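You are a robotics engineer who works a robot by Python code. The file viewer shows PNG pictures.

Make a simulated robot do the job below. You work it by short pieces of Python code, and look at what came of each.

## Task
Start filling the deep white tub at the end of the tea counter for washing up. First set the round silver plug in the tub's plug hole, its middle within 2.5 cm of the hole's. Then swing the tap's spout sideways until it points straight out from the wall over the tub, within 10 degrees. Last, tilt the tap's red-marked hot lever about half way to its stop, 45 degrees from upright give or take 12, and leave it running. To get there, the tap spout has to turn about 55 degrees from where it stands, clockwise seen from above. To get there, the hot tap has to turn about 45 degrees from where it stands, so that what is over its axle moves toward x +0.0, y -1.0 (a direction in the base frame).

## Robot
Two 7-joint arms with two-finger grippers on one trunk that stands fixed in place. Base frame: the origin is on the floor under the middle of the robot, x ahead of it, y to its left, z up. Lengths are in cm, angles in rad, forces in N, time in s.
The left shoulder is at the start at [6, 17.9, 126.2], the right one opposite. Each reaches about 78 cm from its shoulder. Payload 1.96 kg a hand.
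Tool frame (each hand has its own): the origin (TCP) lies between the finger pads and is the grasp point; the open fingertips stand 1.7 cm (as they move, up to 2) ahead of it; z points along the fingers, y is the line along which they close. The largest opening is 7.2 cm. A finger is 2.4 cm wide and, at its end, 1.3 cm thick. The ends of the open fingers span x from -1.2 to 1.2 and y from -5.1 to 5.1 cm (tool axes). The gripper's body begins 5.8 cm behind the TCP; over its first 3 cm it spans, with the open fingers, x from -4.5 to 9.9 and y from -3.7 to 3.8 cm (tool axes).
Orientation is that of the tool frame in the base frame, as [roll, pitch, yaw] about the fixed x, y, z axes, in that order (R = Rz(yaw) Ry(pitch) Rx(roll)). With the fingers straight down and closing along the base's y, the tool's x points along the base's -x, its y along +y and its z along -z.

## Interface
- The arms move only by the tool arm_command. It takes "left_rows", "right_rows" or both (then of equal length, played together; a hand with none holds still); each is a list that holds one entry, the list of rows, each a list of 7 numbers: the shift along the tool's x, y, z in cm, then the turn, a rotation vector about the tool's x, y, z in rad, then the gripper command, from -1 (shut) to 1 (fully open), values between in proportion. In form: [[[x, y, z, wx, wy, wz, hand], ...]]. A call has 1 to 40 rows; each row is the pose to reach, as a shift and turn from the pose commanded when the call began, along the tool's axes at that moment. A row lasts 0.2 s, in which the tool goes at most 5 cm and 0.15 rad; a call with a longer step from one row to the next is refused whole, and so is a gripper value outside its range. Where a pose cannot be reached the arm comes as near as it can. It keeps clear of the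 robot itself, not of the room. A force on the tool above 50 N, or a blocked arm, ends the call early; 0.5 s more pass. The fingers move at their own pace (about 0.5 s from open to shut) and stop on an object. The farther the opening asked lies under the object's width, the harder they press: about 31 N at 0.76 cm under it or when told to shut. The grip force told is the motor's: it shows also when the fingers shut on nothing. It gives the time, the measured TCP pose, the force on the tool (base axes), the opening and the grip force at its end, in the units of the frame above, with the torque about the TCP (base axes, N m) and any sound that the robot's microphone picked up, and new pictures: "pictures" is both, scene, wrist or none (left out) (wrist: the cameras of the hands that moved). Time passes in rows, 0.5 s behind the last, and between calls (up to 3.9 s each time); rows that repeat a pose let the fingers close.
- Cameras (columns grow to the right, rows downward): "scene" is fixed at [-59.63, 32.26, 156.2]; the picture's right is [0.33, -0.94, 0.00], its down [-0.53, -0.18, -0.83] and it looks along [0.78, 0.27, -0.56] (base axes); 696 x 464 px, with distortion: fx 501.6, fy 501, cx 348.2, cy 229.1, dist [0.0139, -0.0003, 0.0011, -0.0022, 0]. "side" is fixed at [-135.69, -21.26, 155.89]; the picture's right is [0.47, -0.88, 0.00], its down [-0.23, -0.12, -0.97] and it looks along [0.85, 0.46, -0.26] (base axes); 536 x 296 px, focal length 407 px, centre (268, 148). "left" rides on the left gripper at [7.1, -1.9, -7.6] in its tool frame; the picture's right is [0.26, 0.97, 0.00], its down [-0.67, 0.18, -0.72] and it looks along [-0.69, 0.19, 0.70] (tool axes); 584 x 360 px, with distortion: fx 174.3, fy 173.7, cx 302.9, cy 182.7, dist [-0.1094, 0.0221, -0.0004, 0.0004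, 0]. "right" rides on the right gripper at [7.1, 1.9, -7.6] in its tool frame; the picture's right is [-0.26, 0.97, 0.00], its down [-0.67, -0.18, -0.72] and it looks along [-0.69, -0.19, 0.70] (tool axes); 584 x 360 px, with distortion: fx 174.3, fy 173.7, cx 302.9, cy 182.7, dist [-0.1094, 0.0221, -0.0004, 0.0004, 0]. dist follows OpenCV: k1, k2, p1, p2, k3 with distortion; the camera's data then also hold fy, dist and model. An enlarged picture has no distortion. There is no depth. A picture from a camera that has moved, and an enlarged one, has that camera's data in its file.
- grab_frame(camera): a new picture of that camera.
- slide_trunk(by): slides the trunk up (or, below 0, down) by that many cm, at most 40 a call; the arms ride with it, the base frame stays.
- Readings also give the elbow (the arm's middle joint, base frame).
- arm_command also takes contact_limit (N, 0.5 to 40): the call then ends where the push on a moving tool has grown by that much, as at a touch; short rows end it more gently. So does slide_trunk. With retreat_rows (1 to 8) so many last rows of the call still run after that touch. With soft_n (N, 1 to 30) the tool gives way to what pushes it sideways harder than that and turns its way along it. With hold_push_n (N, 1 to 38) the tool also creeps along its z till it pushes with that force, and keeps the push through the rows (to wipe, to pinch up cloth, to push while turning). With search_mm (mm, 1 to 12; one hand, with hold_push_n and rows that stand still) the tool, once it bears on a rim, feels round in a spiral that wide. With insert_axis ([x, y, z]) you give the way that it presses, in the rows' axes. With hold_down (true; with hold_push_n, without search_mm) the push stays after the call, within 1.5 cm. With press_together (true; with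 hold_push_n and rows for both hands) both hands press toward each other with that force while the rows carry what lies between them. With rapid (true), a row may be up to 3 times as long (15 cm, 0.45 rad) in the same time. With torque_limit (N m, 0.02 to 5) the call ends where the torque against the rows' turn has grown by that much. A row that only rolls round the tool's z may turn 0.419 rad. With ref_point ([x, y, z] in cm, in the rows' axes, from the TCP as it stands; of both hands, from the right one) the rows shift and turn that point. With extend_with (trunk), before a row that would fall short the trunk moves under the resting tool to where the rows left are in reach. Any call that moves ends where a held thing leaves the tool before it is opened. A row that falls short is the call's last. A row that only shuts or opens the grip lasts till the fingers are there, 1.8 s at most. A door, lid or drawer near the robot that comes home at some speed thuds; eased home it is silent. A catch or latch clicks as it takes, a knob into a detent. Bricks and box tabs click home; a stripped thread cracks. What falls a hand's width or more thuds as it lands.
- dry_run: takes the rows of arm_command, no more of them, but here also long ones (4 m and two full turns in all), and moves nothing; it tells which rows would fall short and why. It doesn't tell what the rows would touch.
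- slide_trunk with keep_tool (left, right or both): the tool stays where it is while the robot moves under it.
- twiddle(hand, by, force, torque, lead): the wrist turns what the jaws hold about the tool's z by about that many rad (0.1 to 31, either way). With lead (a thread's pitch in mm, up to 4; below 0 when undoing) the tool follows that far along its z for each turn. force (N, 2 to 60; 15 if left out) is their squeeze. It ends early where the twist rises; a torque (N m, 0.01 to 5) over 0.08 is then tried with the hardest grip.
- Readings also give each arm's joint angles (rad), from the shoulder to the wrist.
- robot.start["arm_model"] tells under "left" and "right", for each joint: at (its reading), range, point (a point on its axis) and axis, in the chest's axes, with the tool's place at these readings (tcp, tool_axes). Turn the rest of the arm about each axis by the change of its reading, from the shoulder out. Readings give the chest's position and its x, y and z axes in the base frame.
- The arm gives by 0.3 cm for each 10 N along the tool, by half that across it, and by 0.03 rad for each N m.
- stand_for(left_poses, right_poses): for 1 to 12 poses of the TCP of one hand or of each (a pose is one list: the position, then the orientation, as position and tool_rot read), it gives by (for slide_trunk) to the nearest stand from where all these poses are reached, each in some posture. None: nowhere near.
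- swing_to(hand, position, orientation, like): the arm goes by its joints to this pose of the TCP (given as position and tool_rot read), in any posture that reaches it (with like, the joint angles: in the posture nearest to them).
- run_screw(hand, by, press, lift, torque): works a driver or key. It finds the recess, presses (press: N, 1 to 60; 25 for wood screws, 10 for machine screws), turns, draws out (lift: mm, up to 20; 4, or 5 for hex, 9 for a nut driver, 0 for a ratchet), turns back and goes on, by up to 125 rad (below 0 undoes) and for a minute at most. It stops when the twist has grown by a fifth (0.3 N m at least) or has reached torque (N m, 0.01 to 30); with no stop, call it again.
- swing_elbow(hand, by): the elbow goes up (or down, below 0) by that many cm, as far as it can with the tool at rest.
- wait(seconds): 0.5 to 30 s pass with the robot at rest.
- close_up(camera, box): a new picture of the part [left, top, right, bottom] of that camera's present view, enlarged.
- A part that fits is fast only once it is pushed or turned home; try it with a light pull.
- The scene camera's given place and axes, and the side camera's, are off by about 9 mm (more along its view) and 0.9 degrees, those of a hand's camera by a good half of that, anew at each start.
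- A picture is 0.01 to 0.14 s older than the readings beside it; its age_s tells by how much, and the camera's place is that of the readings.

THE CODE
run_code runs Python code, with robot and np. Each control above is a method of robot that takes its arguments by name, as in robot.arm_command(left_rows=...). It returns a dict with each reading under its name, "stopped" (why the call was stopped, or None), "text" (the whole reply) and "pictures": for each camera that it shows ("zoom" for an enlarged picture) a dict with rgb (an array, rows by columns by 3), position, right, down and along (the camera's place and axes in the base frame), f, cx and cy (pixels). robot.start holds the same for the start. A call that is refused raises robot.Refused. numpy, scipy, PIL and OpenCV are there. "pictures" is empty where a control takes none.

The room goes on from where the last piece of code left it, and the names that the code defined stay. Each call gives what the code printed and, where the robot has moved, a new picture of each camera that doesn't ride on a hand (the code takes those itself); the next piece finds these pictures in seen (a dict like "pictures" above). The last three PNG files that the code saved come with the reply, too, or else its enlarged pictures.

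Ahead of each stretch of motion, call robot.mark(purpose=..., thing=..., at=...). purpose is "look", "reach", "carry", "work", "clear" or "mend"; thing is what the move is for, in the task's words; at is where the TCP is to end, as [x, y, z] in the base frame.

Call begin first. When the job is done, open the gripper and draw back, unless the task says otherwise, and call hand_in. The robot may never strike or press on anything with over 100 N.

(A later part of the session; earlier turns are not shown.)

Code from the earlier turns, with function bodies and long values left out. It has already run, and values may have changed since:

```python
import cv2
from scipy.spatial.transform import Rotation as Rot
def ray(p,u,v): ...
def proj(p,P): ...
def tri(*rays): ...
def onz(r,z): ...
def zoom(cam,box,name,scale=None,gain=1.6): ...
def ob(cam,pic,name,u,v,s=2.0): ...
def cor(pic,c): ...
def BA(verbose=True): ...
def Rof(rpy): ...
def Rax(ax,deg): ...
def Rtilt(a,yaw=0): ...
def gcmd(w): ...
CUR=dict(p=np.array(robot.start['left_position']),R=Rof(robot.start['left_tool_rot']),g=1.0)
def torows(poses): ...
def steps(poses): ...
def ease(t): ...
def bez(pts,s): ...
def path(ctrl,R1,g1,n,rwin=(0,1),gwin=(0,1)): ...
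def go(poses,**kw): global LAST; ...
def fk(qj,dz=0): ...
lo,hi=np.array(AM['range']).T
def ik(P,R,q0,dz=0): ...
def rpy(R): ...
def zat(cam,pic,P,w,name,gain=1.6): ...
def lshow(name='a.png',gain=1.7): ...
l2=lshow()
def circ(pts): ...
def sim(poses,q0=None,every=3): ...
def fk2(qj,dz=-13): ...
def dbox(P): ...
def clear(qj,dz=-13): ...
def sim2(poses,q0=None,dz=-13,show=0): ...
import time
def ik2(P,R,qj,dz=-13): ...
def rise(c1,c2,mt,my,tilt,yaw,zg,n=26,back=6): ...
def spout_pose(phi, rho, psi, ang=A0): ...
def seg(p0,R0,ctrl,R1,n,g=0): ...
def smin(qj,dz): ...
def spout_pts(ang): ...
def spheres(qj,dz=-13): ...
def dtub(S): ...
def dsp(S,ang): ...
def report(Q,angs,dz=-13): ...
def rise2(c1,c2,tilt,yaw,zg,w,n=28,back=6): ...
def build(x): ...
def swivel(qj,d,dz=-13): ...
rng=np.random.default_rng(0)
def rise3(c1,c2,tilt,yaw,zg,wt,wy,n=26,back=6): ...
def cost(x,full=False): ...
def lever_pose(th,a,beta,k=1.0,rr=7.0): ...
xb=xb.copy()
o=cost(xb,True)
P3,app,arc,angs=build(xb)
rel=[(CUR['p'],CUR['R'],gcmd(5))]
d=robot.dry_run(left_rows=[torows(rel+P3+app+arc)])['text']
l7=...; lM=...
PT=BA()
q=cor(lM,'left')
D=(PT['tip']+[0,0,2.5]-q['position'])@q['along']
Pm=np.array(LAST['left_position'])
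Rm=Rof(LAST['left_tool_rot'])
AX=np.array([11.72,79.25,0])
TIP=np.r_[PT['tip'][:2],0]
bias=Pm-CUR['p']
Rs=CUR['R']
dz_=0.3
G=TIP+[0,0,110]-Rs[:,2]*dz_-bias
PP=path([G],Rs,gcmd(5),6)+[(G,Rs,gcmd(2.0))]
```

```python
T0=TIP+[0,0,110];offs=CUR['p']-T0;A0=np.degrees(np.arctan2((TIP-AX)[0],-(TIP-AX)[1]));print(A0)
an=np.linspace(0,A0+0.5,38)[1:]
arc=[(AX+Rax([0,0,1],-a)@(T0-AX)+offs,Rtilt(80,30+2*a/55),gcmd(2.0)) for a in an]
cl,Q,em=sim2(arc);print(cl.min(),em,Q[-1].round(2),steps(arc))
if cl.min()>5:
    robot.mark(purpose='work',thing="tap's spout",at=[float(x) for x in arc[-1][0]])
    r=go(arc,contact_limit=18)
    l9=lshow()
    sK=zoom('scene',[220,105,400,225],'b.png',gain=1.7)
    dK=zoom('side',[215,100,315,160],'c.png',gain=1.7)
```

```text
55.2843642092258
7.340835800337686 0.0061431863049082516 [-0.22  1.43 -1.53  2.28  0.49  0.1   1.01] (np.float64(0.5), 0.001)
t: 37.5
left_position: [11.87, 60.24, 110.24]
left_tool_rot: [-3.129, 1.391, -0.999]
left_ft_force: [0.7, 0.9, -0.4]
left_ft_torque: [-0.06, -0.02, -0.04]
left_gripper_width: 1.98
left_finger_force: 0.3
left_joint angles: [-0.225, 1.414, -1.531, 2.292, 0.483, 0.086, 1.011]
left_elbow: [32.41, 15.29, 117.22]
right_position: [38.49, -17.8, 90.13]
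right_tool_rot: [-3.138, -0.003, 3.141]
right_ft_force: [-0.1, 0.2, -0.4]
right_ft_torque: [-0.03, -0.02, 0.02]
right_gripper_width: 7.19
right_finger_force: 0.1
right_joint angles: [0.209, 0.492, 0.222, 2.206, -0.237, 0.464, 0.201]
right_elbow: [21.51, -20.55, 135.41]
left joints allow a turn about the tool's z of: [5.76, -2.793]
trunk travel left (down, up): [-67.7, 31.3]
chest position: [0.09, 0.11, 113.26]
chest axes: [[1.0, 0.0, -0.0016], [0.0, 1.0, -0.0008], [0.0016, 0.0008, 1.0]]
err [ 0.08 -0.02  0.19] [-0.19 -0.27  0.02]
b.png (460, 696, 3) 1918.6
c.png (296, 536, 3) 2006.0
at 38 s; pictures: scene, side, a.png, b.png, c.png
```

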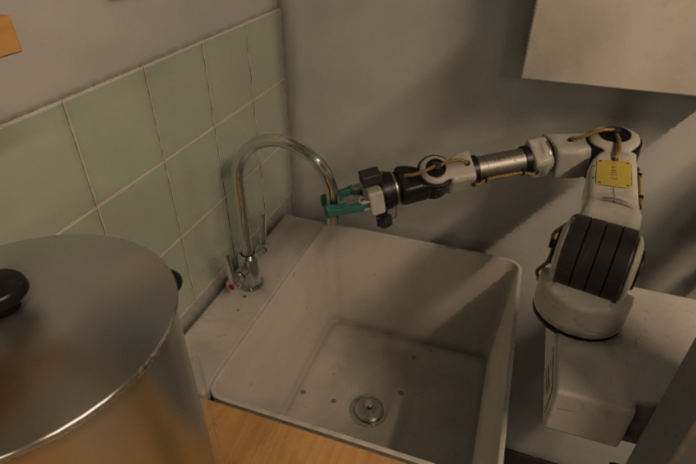

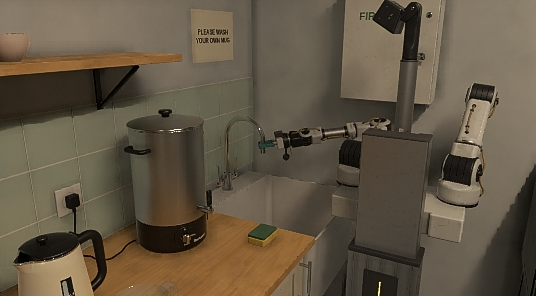

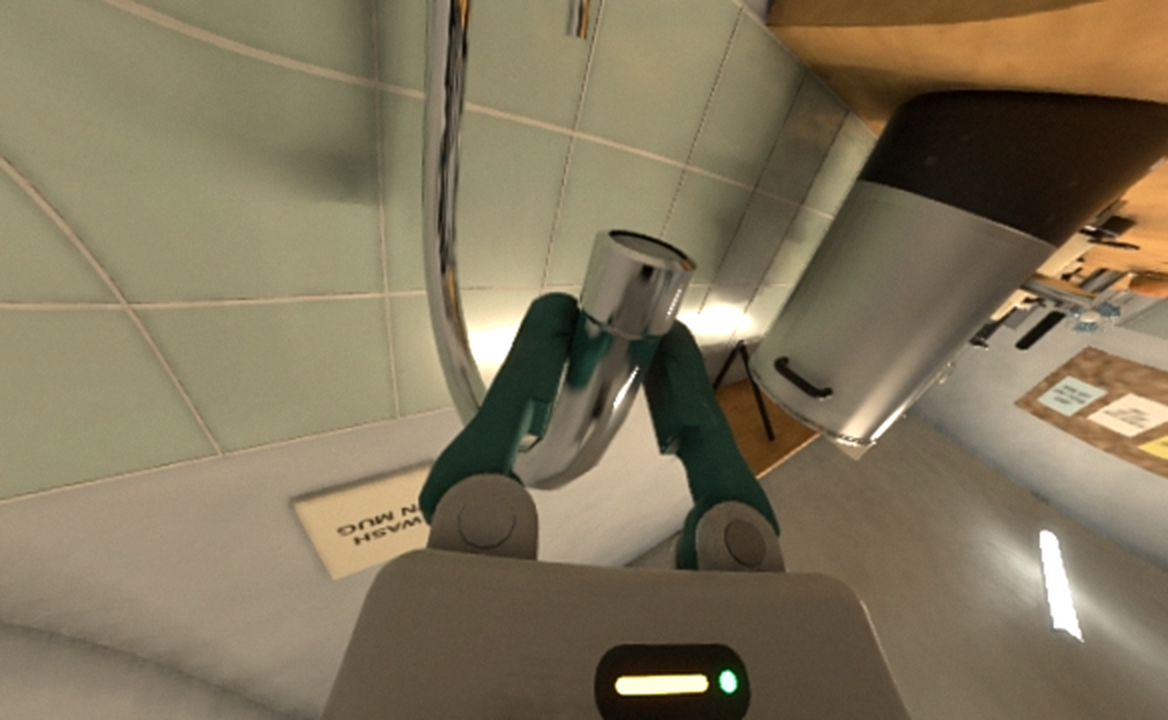

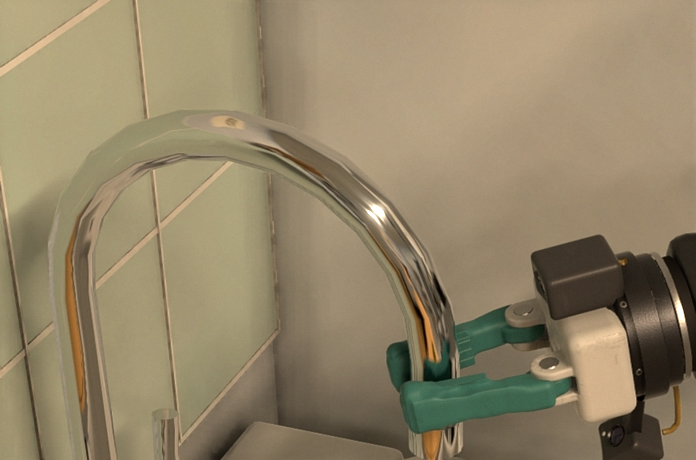

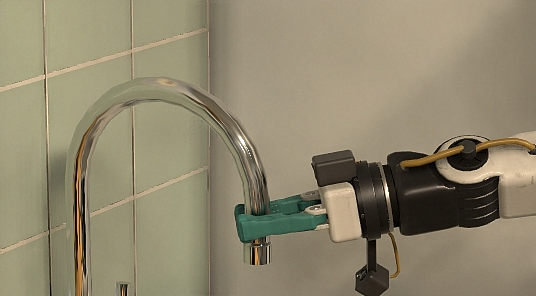

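```python
tp,_=tri(ray(cor(dK,'side'),257,263),ray(cor(l9,'left'),646/2-.25,249/2-.25));print('tip',tp,_,np.degrees(np.arctan2((tp-AX)[0],-(tp-AX)[1])))
def ony(r,y): o,d=r;return (o+d*(y-o[1])/d[1]).round(2)
print([ony(ray(cor(l2,'left'),u/2-.25,v/2-.25),79.27) for u,v in((587,312),(586,345),(582,430),(579,490))])
HUB=np.array([5.45,79.27,90.9]);LD=(PT['ltop']-HUB)/np.linalg.norm(PT['ltop']-HUB)
q00=np.array(LAST['left_joint angles']);QS=[swivel(q00,d) for d in(-.15,0,.15)]
Pe,Re=CUR['p'].copy(),CUR['R'].copy()
SP0=spout_pts(0);STREAM=np.array([[11.72,60.4,z] for z in np.arange(60,106,1.5)])
def fing(P,R,w): return np.array([(*(P+R@[0,s*(w/2+.7),z]),1.3) for s in(1,-1) for z in(.8,-1.5,-4)])
def dpts(S,Pp,r): return (np.linalg.norm(S[:,None,:3]-Pp[None],axis=2)-S[:,3:4]).min()-r
def buildL(x,n=20,nl=7):
    c1=x[0:3];c2=x[3:6];mt1,my1,mt2,my2,a,beta,k=x[6:13]
    G,Rl=lever_pose(0,a,beta,k);preL=G-Rl[:,2]*5.5
    rv=[np.zeros(3)]*2+[Rot.from_matrix(Rtilt(*t)@Re.T).as_rotvec() for t in((mt1,my1),(mt2,my2))]+[Rot.from_matrix(Rl@Re.T).as_rotvec()]
    PL=[(bez([Pe,Pe-Re[:,2]*7+[0,0,-3],c1,c2,preL],ease(i/n)),cv2.Rodrigues(bez(rv,ease(i/n)))[0]@Re,gcmd(4.6)) for i in range(1,n+1)]
    ap=[(preL+(G-preL)*s,Rl,gcmd(4.6)) for s in(.5,1)]
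    la=[lever_pose(t,a,beta,k)+(0,) for t in np.linspace(0,45,nl+1)[1:]]
    return PL,ap,la
def costL(x,full=False):
    PL,ap,la=buildL(x);allp=PL+ap+la
    cl,Q,em=sim2(allp,QS[1]);cls=[cl.min()]+[sim2(PL,q_)[0].min() for q_ in(QS[0],QS[2])]
    S=[spheres(q_) for q_ in Q]
    sp=min(dpts(s,SP0,1.3) for s in S[4:]);fg=min(dpts(fing(a,b,4.6),SP0,1.3) for a,b,_ in PL[5:]);fg0=min(dpts(fing(a,b,4.6),SP0,1.3) for a,b,_ in PL[:5])
    st=min(dpts(s,STREAM,0.8) for s in S[23:]);tb=min(dtub(s) for s in S)
    sm=min(smin(q_,-13) for q_ in Q);dq=np.abs(np.diff(Q,axis=0));lim=np.minimum(Q-lo,hi-Q).min()
    pp=[(Pe,Re,0)]+PL
    L=sum(np.linalg.norm(a[0]-b[0])+10*np.linalg.norm(cv2.Rodrigues(a[1].T@b[1])[0]) for a,b in zip(pp,pp[1:]))
    c=0.1*L+0.3*dq.sum()+2*max(0,5.5-min(cls))+200*max(0,0.045-sm)+20*max(0,0.12-lim)+em+2*max(0,2.8-sp)+2*max(0,2-fg)+4*max(0,0.35-fg0)+2*max(0,2.5-st)+2*max(0,3.5-tb)+0.8*(1-x[12])
    if full: return c,L,dict(cab=np.round(cls,1),sp=round(sp,1),fg=round(fg,1),fg0=round(fg0,1),st=round(st,1),tub=round(tb,1),sm=round(sm,3),lim=round(lim,2),em=round(em,2)),Q
    return c
lbL=np.array([-5,50,88,-8,55,88,50,-30,40,-40,50,0,0.]);ubL=np.array([20,62,112,10,72,108,115,45,115,30,90,35,1.])
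t0=time.time();pop=[]
while time.time()-t0<14:
    x=lbL+(ubL-lbL)*rng.random(13);pop.append((costL(x),x))
pop.sort(key=lambda a:a[0]);print(len(pop),[round(a[0],1) for a in pop[:6]])
def refine(x,T,sg=0.08):
    c=costL(x);t1=time.time()
    while time.time()-t1<T:
        y=np.clip(x+(ubL-lbL)*rng.normal(size=13)*sg*(rng.random(13)<.4),lbL,ubL);cy=costL(y)
        if cy<c:c,x=cy,y
    o=costL(x,True);print(round(c,1),x.round(1),round(o[1]),o[2]);return c,x
bestL=[refine(x,20) for c,x in pop[:2]]
```

```text
tip [ 11.55  60.33 106.1 ] [0.05, 0.05] -0.5148002329000638
[array([ 5.35, 79.27, 90.61]), array([ 5.11, 79.27, 92.23]), array([ 4.55, 79.27, 96.32]), array([ 4.18, 79.27, 99.2 ])]
103 [np.float64(9.4), np.float64(10.1), np.float64(11.6), np.float64(12.5), np.float64(13.2), np.float64(14.5)]
7.4 [ 14.3  53.   91.9   3.7  70.8  92.9  61.5  18.5 111.    4.2  78.7  19.1
   0.5] 44 {'cab': array([7.4, 7.8, 7.1]), 'sp': np.float64(3.1), 'fg': np.float64(2.0), 'fg0': np.float64(0.4), 'st': np.float64(2.5), 'tub': np.float64(3.6), 'sm': np.float64(0.061), 'lim': np.float64(0.16), 'em': np.float64(0.05)}
7.3 [ 16.8  57.2  88.   -0.4  62.4 101.   83.4  29.9  96.9  14.1  79.7  19.3
   0.4] 42 {'cab': array([7.4, 7.8, 7.1]), 'sp': np.float64(3.5), 'fg': np.float64(2.0), 'fg0': np.float64(0.4), 'st': np.float64(2.6), 'tub': np.float64(3.6), 'sm': np.float64(0.056), 'lim': np.float64(0.24), 'em': np.float64(0.03)}
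at 38 s; pictures: none, as the robot has not moved
```

```python
HUB=np.array([5.33,79.27,90.9]);LD=(np.array([4.22,79.27,99.27])-HUB);LL=np.linalg.norm(LD);LD/=LL
c,xl=refine(bestL[1][1],25,0.05)
PL,ap,la=buildL(xl,n=22)
cl,Q,em=sim2(PL+ap+la,show=2);print(steps(PL))
rel=[(CUR['p'],CUR['R'],gcmd(4.6))]
d=robot.dry_run(left_rows=[torows(rel+PL+ap+la)])['text'];print(d)
print([round(dpts(fing(a,b,4.6),SP0,1.3),1) for a,b,_ in PL])
```

```text
7.2 [ 16.   57.4  88.   -1.4  61.5 102.9  80.9  31.4  95.7  16.9  80.5  19.2
   0.4] 42 {'cab': array([7.4, 7.8, 7.1]), 'sp': np.float64(3.2), 'fg': np.float64(2.0), 'fg0': np.float64(0.4), 'st': np.float64(2.5), 'tub': np.float64(3.5), 'sm': np.float64(0.057), 'lim': np.float64(0.24), 'em': np.float64(0.03)}
[ 12.  60. 110.] [-0.25  1.44 -1.53  2.29  0.49  0.11  1.02] cl 7.7 elbow [ 33.  15. 117.] wrist [ 22.  44. 113.]
[ 13.  59. 109.] [-0.3   1.49 -1.5   2.31  0.51  0.14  1.06] cl 9.0 elbow [ 33.  13. 115.] wrist [ 23.  43. 112.]
[ 14.  58. 106.] [-0.35  1.57 -1.44  2.32  0.56  0.16  1.12] cl 11.5 elbow [ 33.  12. 113.] wrist [ 23.  42. 109.]
[ 13.  57. 103.] [-0.36  1.67 -1.33  2.33  0.62  0.12  1.2 ] cl 14.0 elbow [ 32.  12. 110.] wrist [ 23.  41. 106.]
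[ 12.  58. 100.] [-0.32  1.75 -1.22  2.32  0.69 -0.02  1.26] cl 16.0 elbow [ 32.  13. 107.] wrist [ 20.  41. 102.]
[ 9. 60. 98.] [-0.17  1.77 -1.14  2.33  0.69 -0.3   1.31] cl 16.4 elbow [ 32.  17. 106.] wrist [ 16.  43. 100.]
[ 6. 63. 98.] [ 0.08  1.77 -1.14  2.3   0.56 -0.66  1.4 ] cl 16.6 elbow [ 32.  23. 106.] wrist [ 10.  45. 100.]
[ 3. 66. 99.] [ 0.34  1.82 -1.23  2.21  0.4  -0.99  1.52] cl 17.8 elbow [ 29.  29. 105.] wrist [  4.  48. 100.]
[ 2. 70. 99.] [ 0.56  1.87 -1.33  2.05  0.29 -1.22  1.61] cl 19.2 elbow [ 26.  34. 105.] wrist [ -0.  52. 101.]
[ 2. 73. 99.] [ 0.72  1.88 -1.41  1.89  0.22 -1.34  1.66] cl 20.2 elbow [ 23.  37. 104.] wrist [ -3.  55. 102.]
[ 3. 74. 99.] [ 0.78  1.89 -1.44  1.81  0.19 -1.38  1.68] cl 20.6 elbow [ 22.  38. 104.] wrist [ -4.  57. 102.]
[ 4. 79. 98.] [ 0.86  1.88 -1.47  1.57  0.17 -1.21  1.65] cl 20.9 elbow [ 20.  40. 105.] wrist [ -2.  62. 101.]
[ 4. 78. 98.] [ 0.81  1.92 -1.43  1.63  0.33 -1.25  1.53] cl 21.4 elbow [ 21.  39. 103.] wrist [-2. 60. 99.]
[ 4. 76. 97.] [ 0.78  1.97 -1.39  1.66  0.49 -1.28  1.4 ] cl 21.9 elbow [ 21.  38. 102.] wrist [-2. 59. 97.]
[ 4. 75. 96.] [ 0.76  2.01 -1.34  1.66  0.64 -1.31  1.26] cl 22.4 elbow [ 21.  37. 101.] wrist [-2. 57. 94.]
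[ 4. 74. 96.] [ 0.75  2.03 -1.31  1.65  0.72 -1.33  1.19] cl 22.6 elbow [ 21.  37. 100.] wrist [-2. 57. 93.]
(np.float64(2.27), 0.096)
every row is in reach
[np.float64(0.4), np.float64(0.4), np.float64(0.5), np.float64(0.7), np.float64(1.0), np.float64(1.5), np.float64(2.4), np.float64(3.4), np.float64(4.4), np.float64(5.3), np.float64(6.0), np.float64(6.3), np.float64(6.4), np.float64(6.3), np.float64(6.5), np.float64(7.1), np.float64(8.0), np.float64(8.3), np.float64(7.2), np.float64(6.3), np.float64(5.7), np.float64(5.4)]
at 38 s; pictures: scene, side
```

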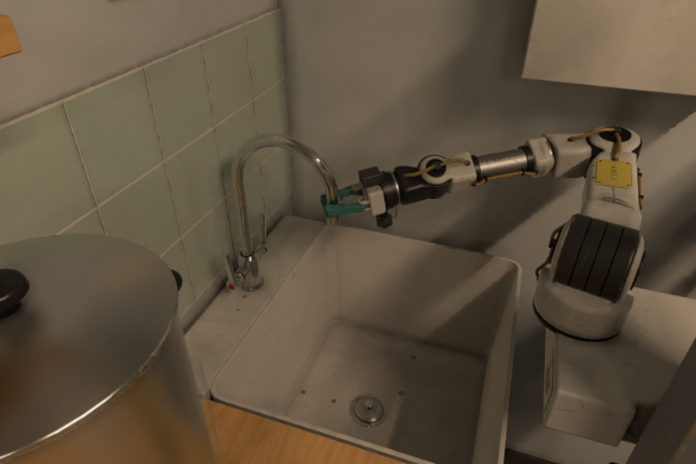

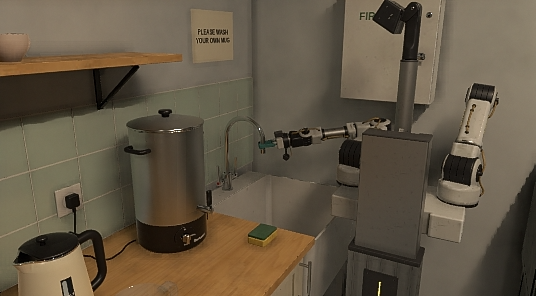

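```python
robot.mark(purpose='clear',thing="tap's spout",at=[float(x) for x in CUR['p']])
r=robot.arm_command(left_rows=[torows([(CUR['p'],CUR['R'],gcmd(4.8))])]);CUR['g']=gcmd(4.8);print(r['left_gripper_width'],r['stopped'])
if r['left_gripper_width']>4.4 and not r['stopped']:
    robot.mark(purpose='reach',thing="red-marked hot lever",at=[float(x) for x in ap[-1][0]])
    r=go([(a,b,gcmd(4.8)) for a,b,_ in PL])
    l10=lshow()
    lN=zat('left',l10,HUB+LD*6,220,'b.png',gain=2)
    sL=zoom('scene',[200,190,380,310],'c.png',gain=1.7)
```

```text
4.78 None
t: 43.2
left_position: [2.48, 73.94, 98.67]
left_tool_rot: [-2.442, 1.369, -1.201]
left_ft_force: [-0.2, 0.5, 0.6]
left_ft_torque: [-0.03, -0.03, 0.0]
left_gripper_width: 4.78
left_finger_force: 0.1
left_joint angles: [0.78, 1.871, -1.422, 1.82, 0.183, -1.396, 1.665]
left_elbow: [21.83, 38.15, 104.55]
right_position: [38.5, -17.73, 90.16]
right_tool_rot: [-3.136, -0.003, 3.141]
right_ft_force: [0.1, 0.2, 0.0]
right_ft_torque: [-0.03, 0.0, 0.04]
right_gripper_width: 7.19
right_finger_force: 0.2
right_joint angles: [0.211, 0.49, 0.223, 2.204, -0.236, 0.469, 0.197]
right_elbow: [21.59, -20.37, 135.1]
left joints allow a turn about the tool's z of: [1.222, -2.793]
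trunk travel left (down, up): [-67.7, 31.3]
chest position: [0.07, 0.19, 113.18]
chest axes: [[1.0, 0.0, -0.0009], [-0.0001, 1.0, -0.0013], [0.0009, 0.0013, 1.0]]
err [-0.12 -0.21 -0.02] [ 0.03 -0.26  0.04]
b.png (359, 584, 3) 419.3
c.png (460, 696, 3) 1919.9
at 43 s; pictures: scene, side, a.png, b.png, c.png
```

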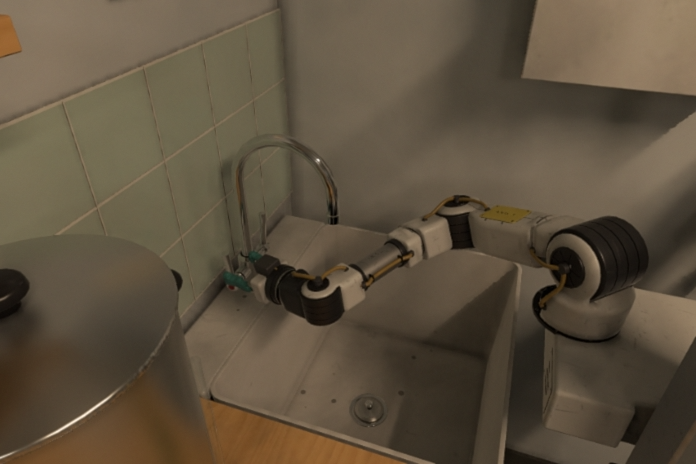

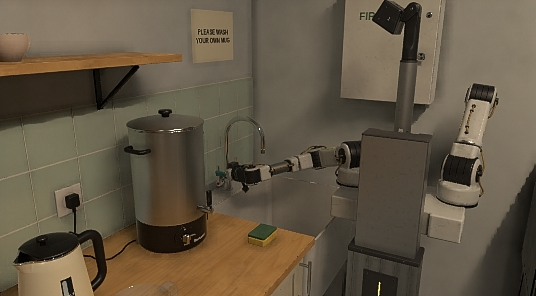

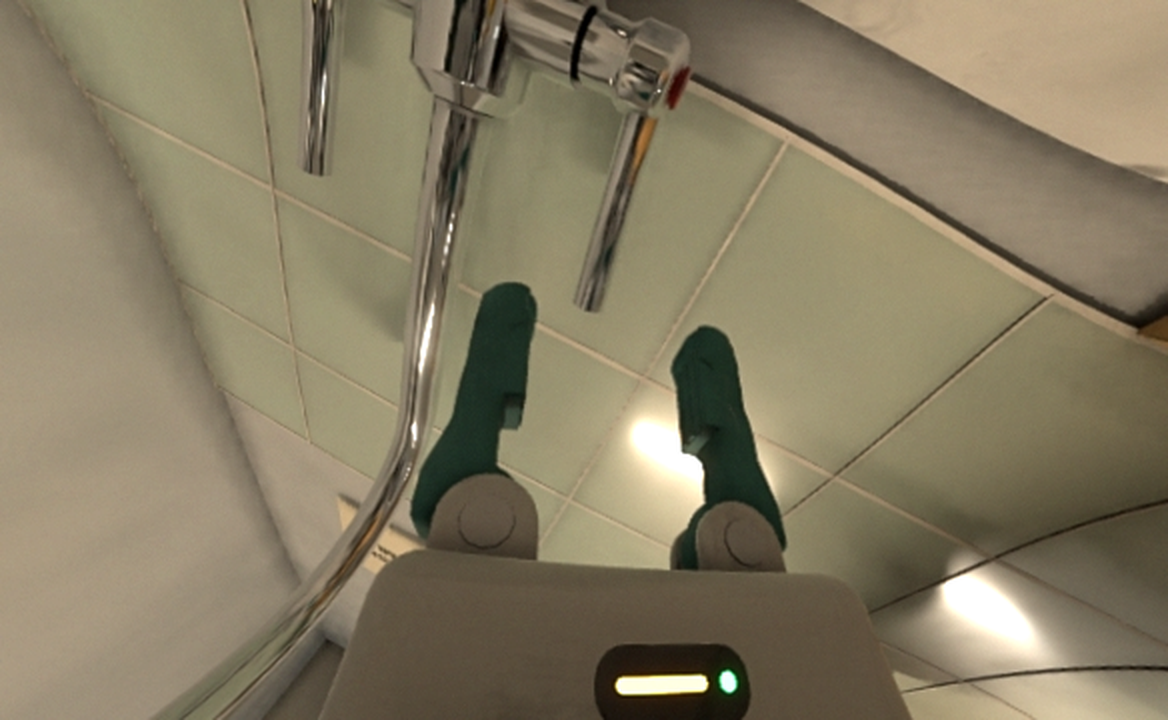

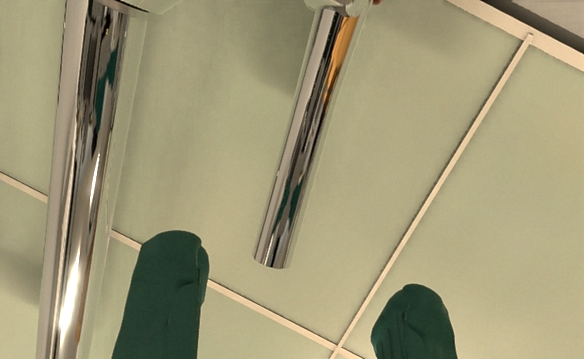

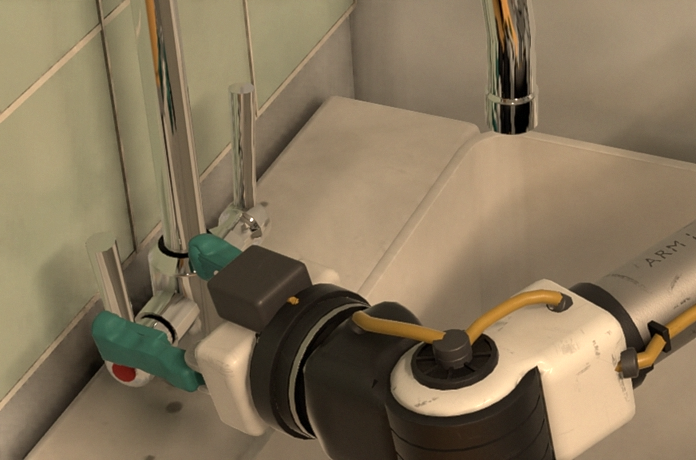

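```python
ob('left',lN,'ltop',271,262,2);ob('left',l10,'red',680/2-.25,88/2-.25,1);ob('left',l10,'ctop',316/2-.25,172/2-.25,1)
PT=BA(False);print(PT['ltop'],PT['red'])
Pm=np.array(LAST['left_position']);Rm=Rof(LAST['left_tool_rot'])
aL,bL,kL=xl[10:13];RR=6.8
def lp(t):
    G,R=lever_pose(t,aL,bL,kL,RR);return G-R[:,2]*0.3+np.array([0.06,0.1,0]),R
G,Rl=lp(0);rel_=Rm.T@(PT['ltop']-LD*(LL-RR)-Pm);print(rel_,CUR['R'].T@(G-CUR['p']))
if abs(rel_[1])<0.4:
    robot.mark(purpose='reach',thing="red-marked hot lever",at=[float(x) for x in G])
    PP=path([G],Rl,gcmd(3.6),6)+[(G,Rl,gcmd(0.6))]
    r=go(PP)
    l11=lshow()
    dL=zoom('side',[200,150,289,200],'b.png',gain=2)
```

```text
[ 4.36196406 79.21784095 99.37412061] [ 4.4982036  79.17063344 90.93784144]
[ 0.07178358 -0.21072957  5.75005053] [ 0.18139089 -0.0252778   5.35235993]
t: 45.6
left_position: [4.74, 79.05, 97.79]
left_tool_rot: [-2.454, 1.367, -1.213]
left_ft_force: [4.4, 0.2, 1.2]
left_ft_torque: [-0.04, -0.07, -0.01]
left_gripper_width: 0.72
left_finger_force: 4.7
left_joint angles: [0.853, 1.845, -1.442, 1.587, 0.155, -1.23, 1.63]
left_elbow: [20.5, 39.5, 105.52]
right_position: [38.54, -17.74, 90.14]
right_tool_rot: [-3.136, -0.003, 3.141]
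right_ft_force: [0.1, 0.0, 0.8]
right_ft_torque: [0.01, -0.02, 0.0]
right_gripper_width: 7.19
right_finger_force: 0.2
right_joint angles: [0.211, 0.489, 0.223, 2.206, -0.236, 0.468, 0.197]
right_elbow: [21.45, -20.66, 135.63]
left joints allow a turn about the tool's z of: [1.571, -2.967]
trunk travel left (down, up): [-67.7, 31.3]
chest position: [0.19, 0.18, 113.13]
chest axes: [[1.0, -0.0005, -0.0019], [0.0005, 1.0, -0.0013], [0.0019, 0.0013, 1.0]]
err [ 0.34 -0.04  0.1 ] [-0.13 -0.17  0.03]
b.png (296, 536, 3) 2407.2
at 46 s; pictures: scene, side, a.png, b.png
```

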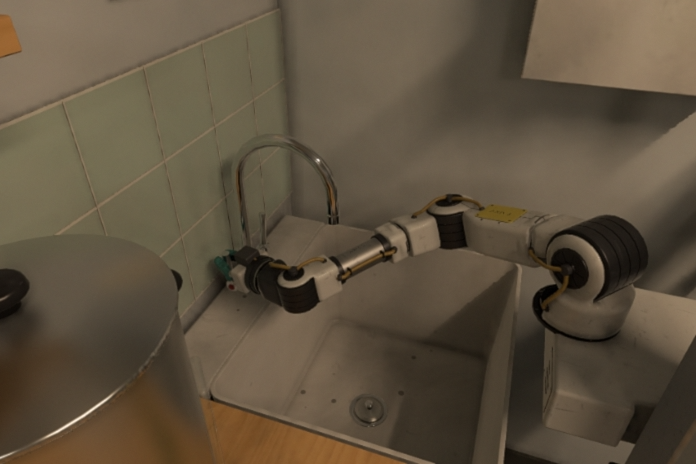

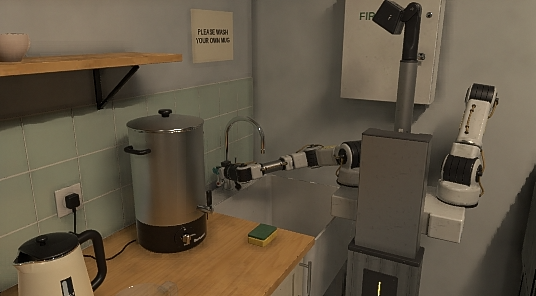

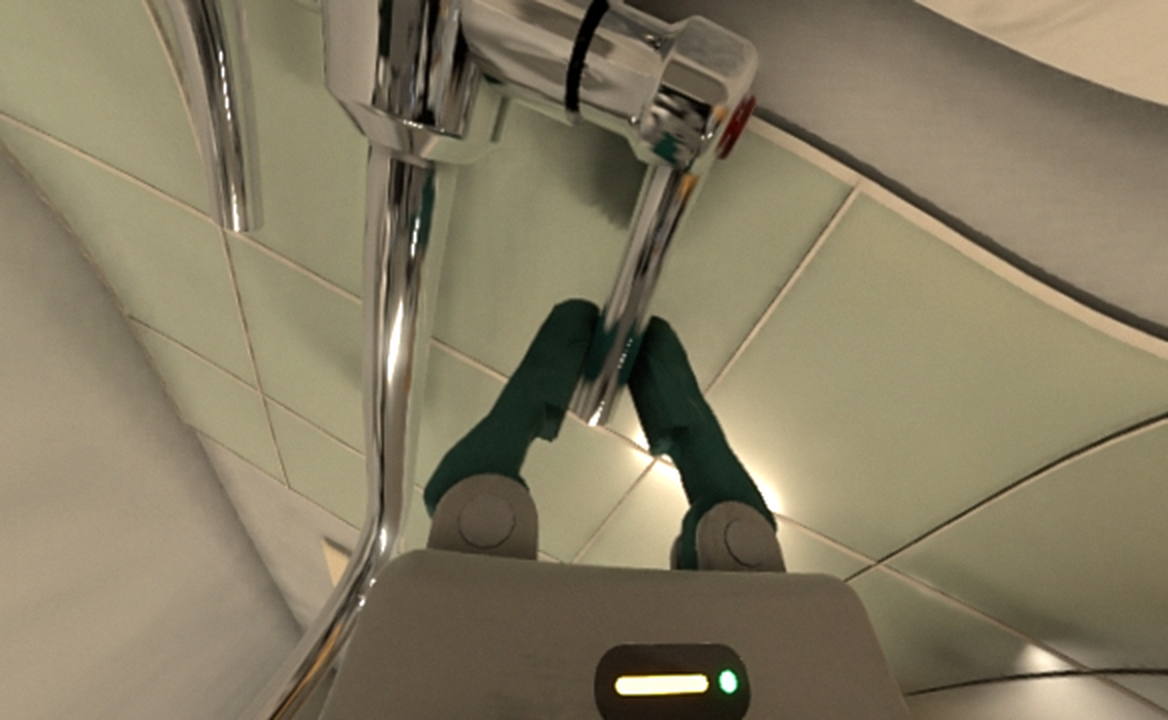

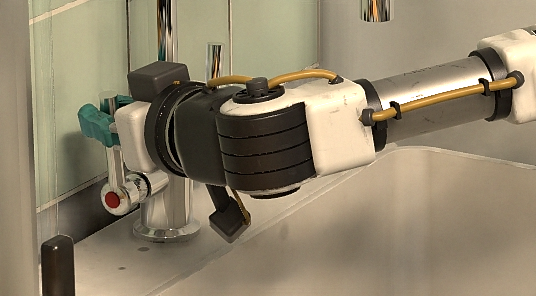

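```python
ths=np.linspace(0,45,16)[1:]
la=[]
for i,t in enumerate(ths):
    G,R=lp(t);la.append((G+np.array([0.42,0,0.05])*min(1,(i+1)/2),R,gcmd(0.6)))
cl,Q,em=sim2(la);S=[spheres(q_) for q_ in Q];print(min(dpts(s,STREAM,.8) for s in S),min(dtub(s) for s in S),steps(la))
robot.mark(purpose='work',thing="red-marked hot lever",at=[float(x) for x in la[-1][0]])
r=go(la,contact_limit=18)
l12=lshow()
dL=zoom('side',[200,150,289,200],'b.png',gain=2)
sL=zoom('scene',[200,245,316,322],'c.png',gain=1.8)
```

```text
2.0433965870936834 3.5519555259813673 (np.float64(0.41), 0.029)
t: 49.1
left_position: [4.86, 74.3, 95.81]
left_tool_rot: [0.646, 1.355, 1.89]
left_ft_force: [0.6, 2.7, 4.3]
left_ft_torque: [0.09, 0.0, 0.0]
left_gripper_width: 0.72
left_finger_force: 4.3
left_joint angles: [0.745, 2.014, -1.293, 1.66, 0.714, -1.335, 1.176]
left_elbow: [21.22, 36.28, 100.95]
right_position: [38.48, -17.75, 90.16]
right_tool_rot: [-3.138, -0.003, 3.141]
right_ft_force: [1.1, 0.0, -0.1]
right_ft_torque: [-0.02, 0.02, 0.01]
right_gripper_width: 7.19
right_finger_force: 0.0
right_joint angles: [0.209, 0.494, 0.222, 2.204, -0.237, 0.468, 0.199]
right_elbow: [21.99, -20.46, 135.29]
left joints allow a turn about the tool's z of: [0.873, -3.316]
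trunk travel left (down, up): [-67.7, 31.3]
chest position: [0.01, 0.06, 113.2]
chest axes: [[1.0, 0.0, -0.0007], [0.0, 1.0, -0.0011], [0.0007, 0.0011, 1.0]]
err [ 0.04 -0.02  0.14] [ 0.01 -0.26  0.11]
b.png (296, 536, 3) 2407.2
c.png (460, 696, 3) 2992.6
at 50 s; pictures: scene, side, a.png, b.png, c.png
```

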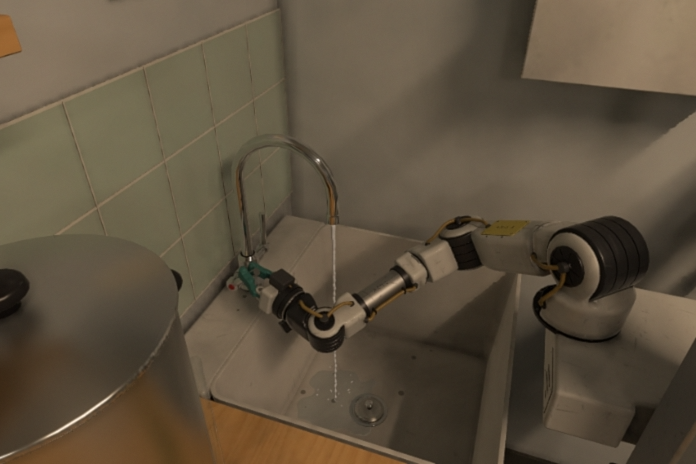

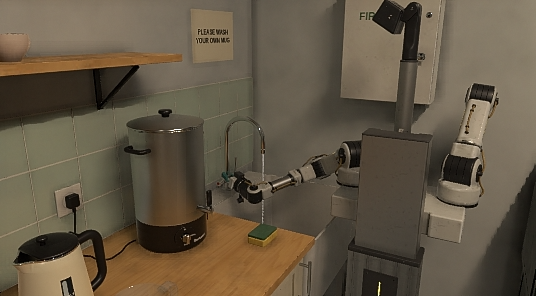

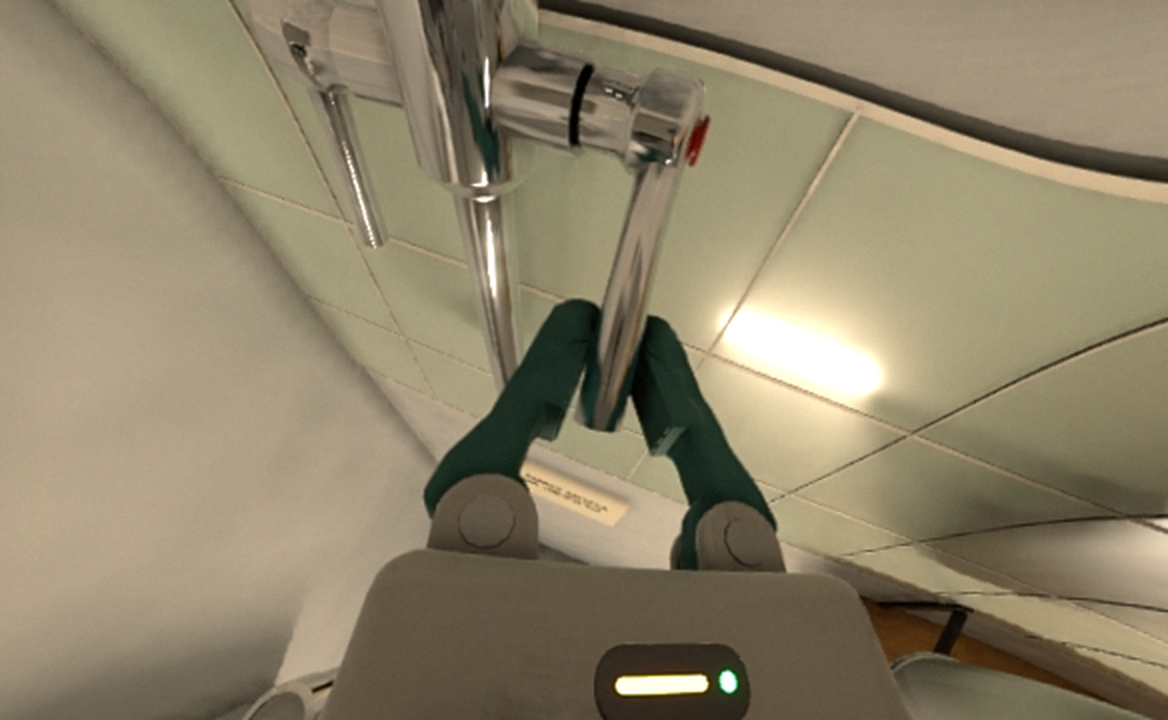

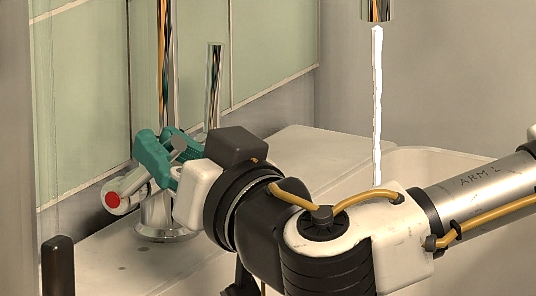

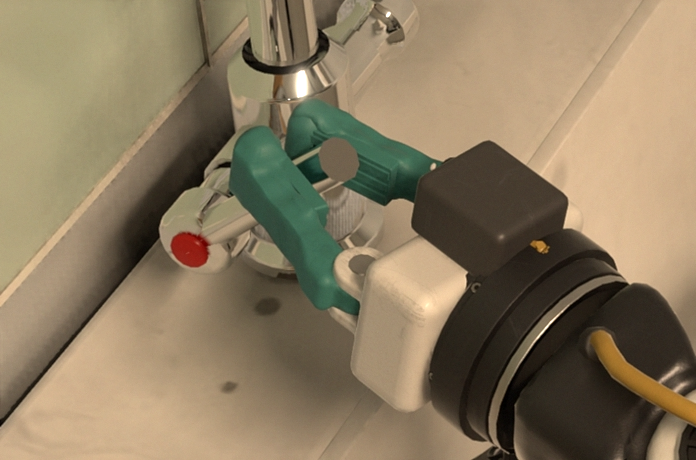

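```python
def onx(r,x): o,d=r;return o+d*(x-o[0])/d[0]
def lang(P): return np.degrees(np.arctan2(PT['red'][1]-P[1],P[2]-PT['red'][2])).round(1)
for pic,cam,uv in((sL,'scene',(339,160)),(dL,'side',(179,143))):
    P=onx(ray(cor(pic,cam),*uv),PT['ltop'][0]);print(P.round(2),lang(P))
print('urn knob',tri(ray(cor(seen['scene'],'scene'),5,288),ray(cor(seen['side'],'side'),165,112)))
Rn=CUR['R'];Rend=lever_pose(0,88,12,0)[1]
end=np.array([-1.0,63.5,102.])
PR=path([CUR['p']-Rn[:,2]*5+[0,0,2.5],end],Rend,gcmd(4.5),10);PR=[(a,b,gcmd(4.5)) for a,b,_ in PR]
cl,Q,em=sim2(PR,show=2);S=[spheres(q_) for q_ in Q];print(em,[round(dpts(s,STREAM,.8),1) for s in S],min(dtub(s) for s in S),steps(PR))
print(robot.dry_run(left_rows=[torows(PR)])['text'])
```

```text
[ 4.36 72.9  96.55] 48.2
[ 4.36 72.92 96.63] 47.7
urn knob (array([-41.72,  65.18, 132.34]), [0.18, 0.18])
[ 4. 73. 96.] [ 0.72  2.01 -1.28  1.72  0.69 -1.34  1.22] cl 22.1 elbow [ 22.  36. 101.] wrist [-1. 56. 93.]
[ 3. 71. 97.] [ 0.65  1.97 -1.26  1.88  0.62 -1.37  1.35] cl 21.5 elbow [ 23.  35. 102.] wrist [-2. 53. 95.]
[ 2. 68. 99.] [ 0.61  1.93 -1.25  2.06  0.52 -1.44  1.51] cl 20.6 elbow [ 25.  35. 103.] wrist [-3. 49. 98.]
[ -0.  65. 101.] [ 0.6   1.9  -1.28  2.21  0.42 -1.51  1.65] cl 20.1 elbow [ 25.  35. 104.] wrist [ -4.  46. 101.]
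[ -1.  64. 102.] [ 0.61  1.89 -1.3   2.27  0.38 -1.56  1.7 ] cl 19.8 elbow [ 25.  35. 104.] wrist [ -5.  45. 103.]
0.04766319285345779 [np.float64(5.1), np.float64(5.2), np.float64(5.7), np.float64(5.8), np.float64(5.9), np.float64(6.2), np.float64(6.8), np.float64(7.8), np.float64(8.8), np.float64(9.7), np.float64(10.0)] 3.634202268170691 (np.float64(2.13), 0.052)
every row is in reach
at 50 s; pictures: scene, side
```

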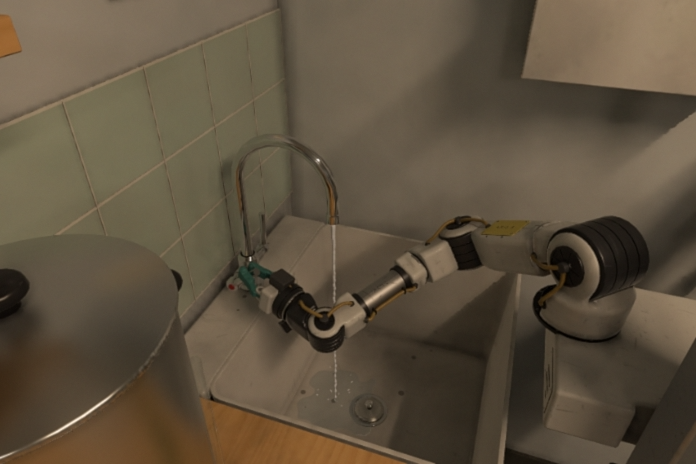

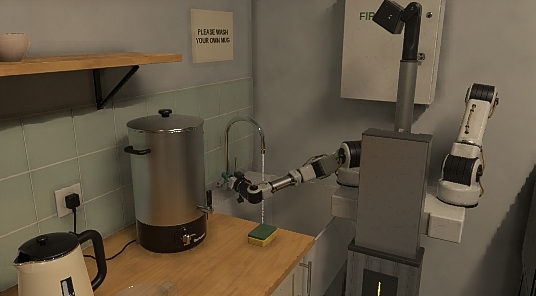

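```python
end=np.array([-4.0,62.5,103.])
PR=path([CUR['p']-Rn[:,2]*6+[0,0,2.5],end],Rend,1.0,11)
PR=[(a,b,min(1.0,gcmd(4.6+0.6*max(0,i-2)))) for i,(a,b,_) in enumerate(PR)]
cl,Q,em=sim2(PR);print(cl.min(),em,Q[-1].round(2))
robot.mark(purpose='clear',thing="red-marked hot lever",at=[float(x) for x in end])
r=go([(CUR['p'],CUR['R'],gcmd(4.6))]+PR)
dM=zoom('side',[200,135,289,200],'a.png',gain=1.8)
sM=zoom('scene',[200,195,360,305],'b.png',gain=1.8)
sN=zoom('scene',[290,350,440,450],'c.png',gain=1.8)
```

```text
20.836031038287338 0.04022289806564358 [ 0.71  1.92 -1.34  2.27  0.38 -1.65  1.75]
t: 53.0
left_position: [-4.01, 62.44, 103.05]
left_tool_rot: [-1.811, 1.44, -0.444]
left_ft_force: [0.3, -0.4, 0.1]
left_ft_torque: [0.05, -0.02, 0.02]
left_gripper_width: 6.98
left_finger_force: 0.0
left_joint angles: [0.724, 1.899, -1.339, 2.272, 0.37, -1.663, 1.74]
left_elbow: [22.52, 37.08, 103.56]
right_position: [38.48, -17.72, 90.17]
right_tool_rot: [-3.136, -0.003, 3.141]
right_ft_force: [0.2, 0.6, 0.4]
right_ft_torque: [-0.04, 0.03, 0.03]
right_gripper_width: 7.19
right_finger_force: 0.1
right_joint angles: [0.211, 0.487, 0.225, 2.204, -0.236, 0.471, 0.197]
right_elbow: [21.56, -20.23, 135.33]
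left joints allow a turn about the tool's z of: [0.698, -2.618]
trunk travel left (down, up): [-67.7, 31.3]
chest position: [0.12, 0.02, 113.06]
chest axes: [[1.0, 0.0, -0.0007], [0.0, 1.0, -0.0011], [0.0007, 0.0011, 1.0]]
err [-0.01 -0.06  0.05] [0.2  0.08 0.21]
a.png (296, 536, 3) 1851.7
b.png (460, 696, 3) 2094.9
c.png (460, 696, 3) 2316.2
at 53 s; pictures: scene, side, a.png, b.png, c.png
```

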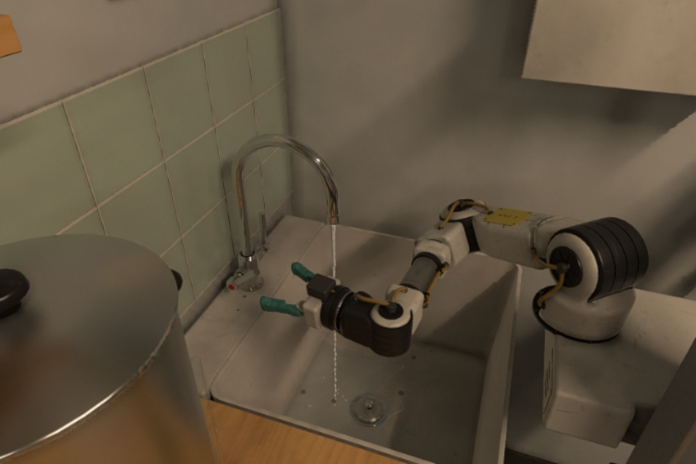

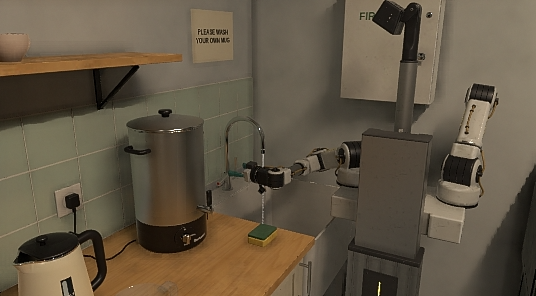

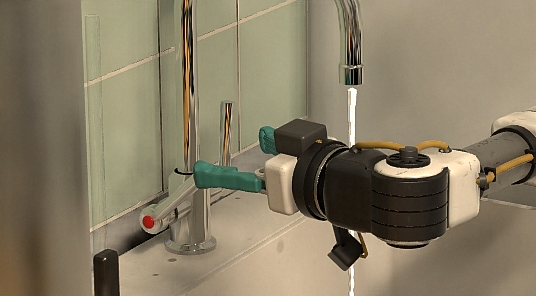

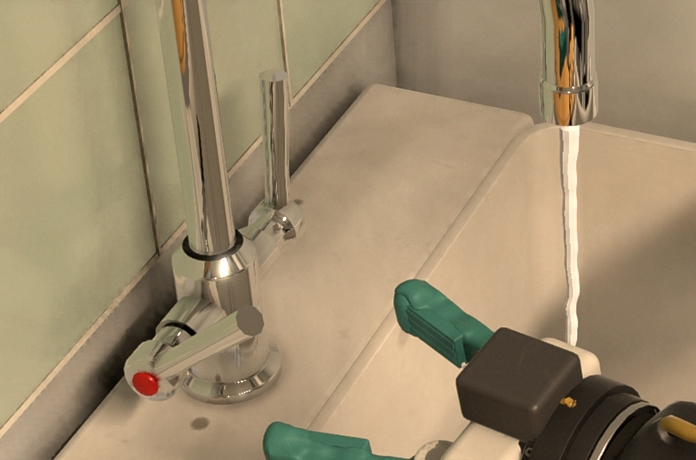

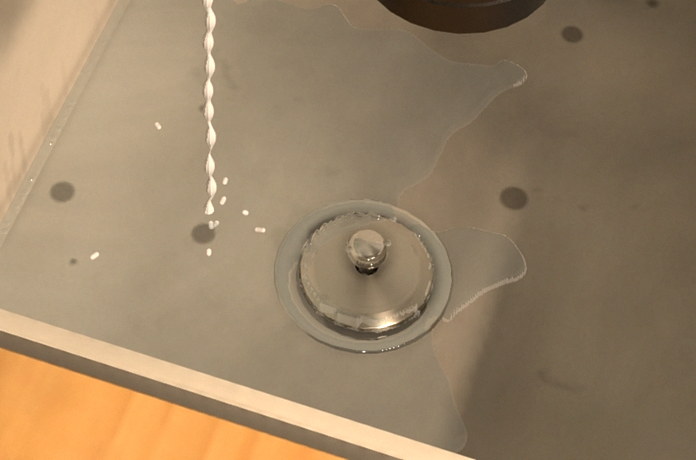

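```python
print('lever',lang(onx(ray(cor(sM,'scene'),249,321),PT['ltop'][0])))
for r_ in (ray(cor(sM,'scene'),569,115),):
    P=onz(r_,PT['tip'][2]);print('spout',P,np.degrees(np.arctan2((P-AX)[0],-(P-AX)[1])).round(1))
print('plug',onz(ray(cor(sN,'scene'),367,249),PT['drain'][2]+2.0),'hole',onz(ray(cor(sN,'scene'),363,275),PT['drain'][2]-0.1))
print('cold lever top',onx(ray(cor(sM,'scene'),273,76),PT['ctop'][0]).round(2),PT['ctop'].round(2))
```

```text
lever 48.1
spout [ 11.44  60.02 106.22] -0.8
plug [11.79 51.68 57.2 ] hole [11.75 51.81 55.1 ]
cold lever top [19.3  79.21 99.43] [19.3  79.18 99.43]
at 53 s; pictures: none, as the robot has not moved
```

Request:
hand_in()

```text
Handed in.
```

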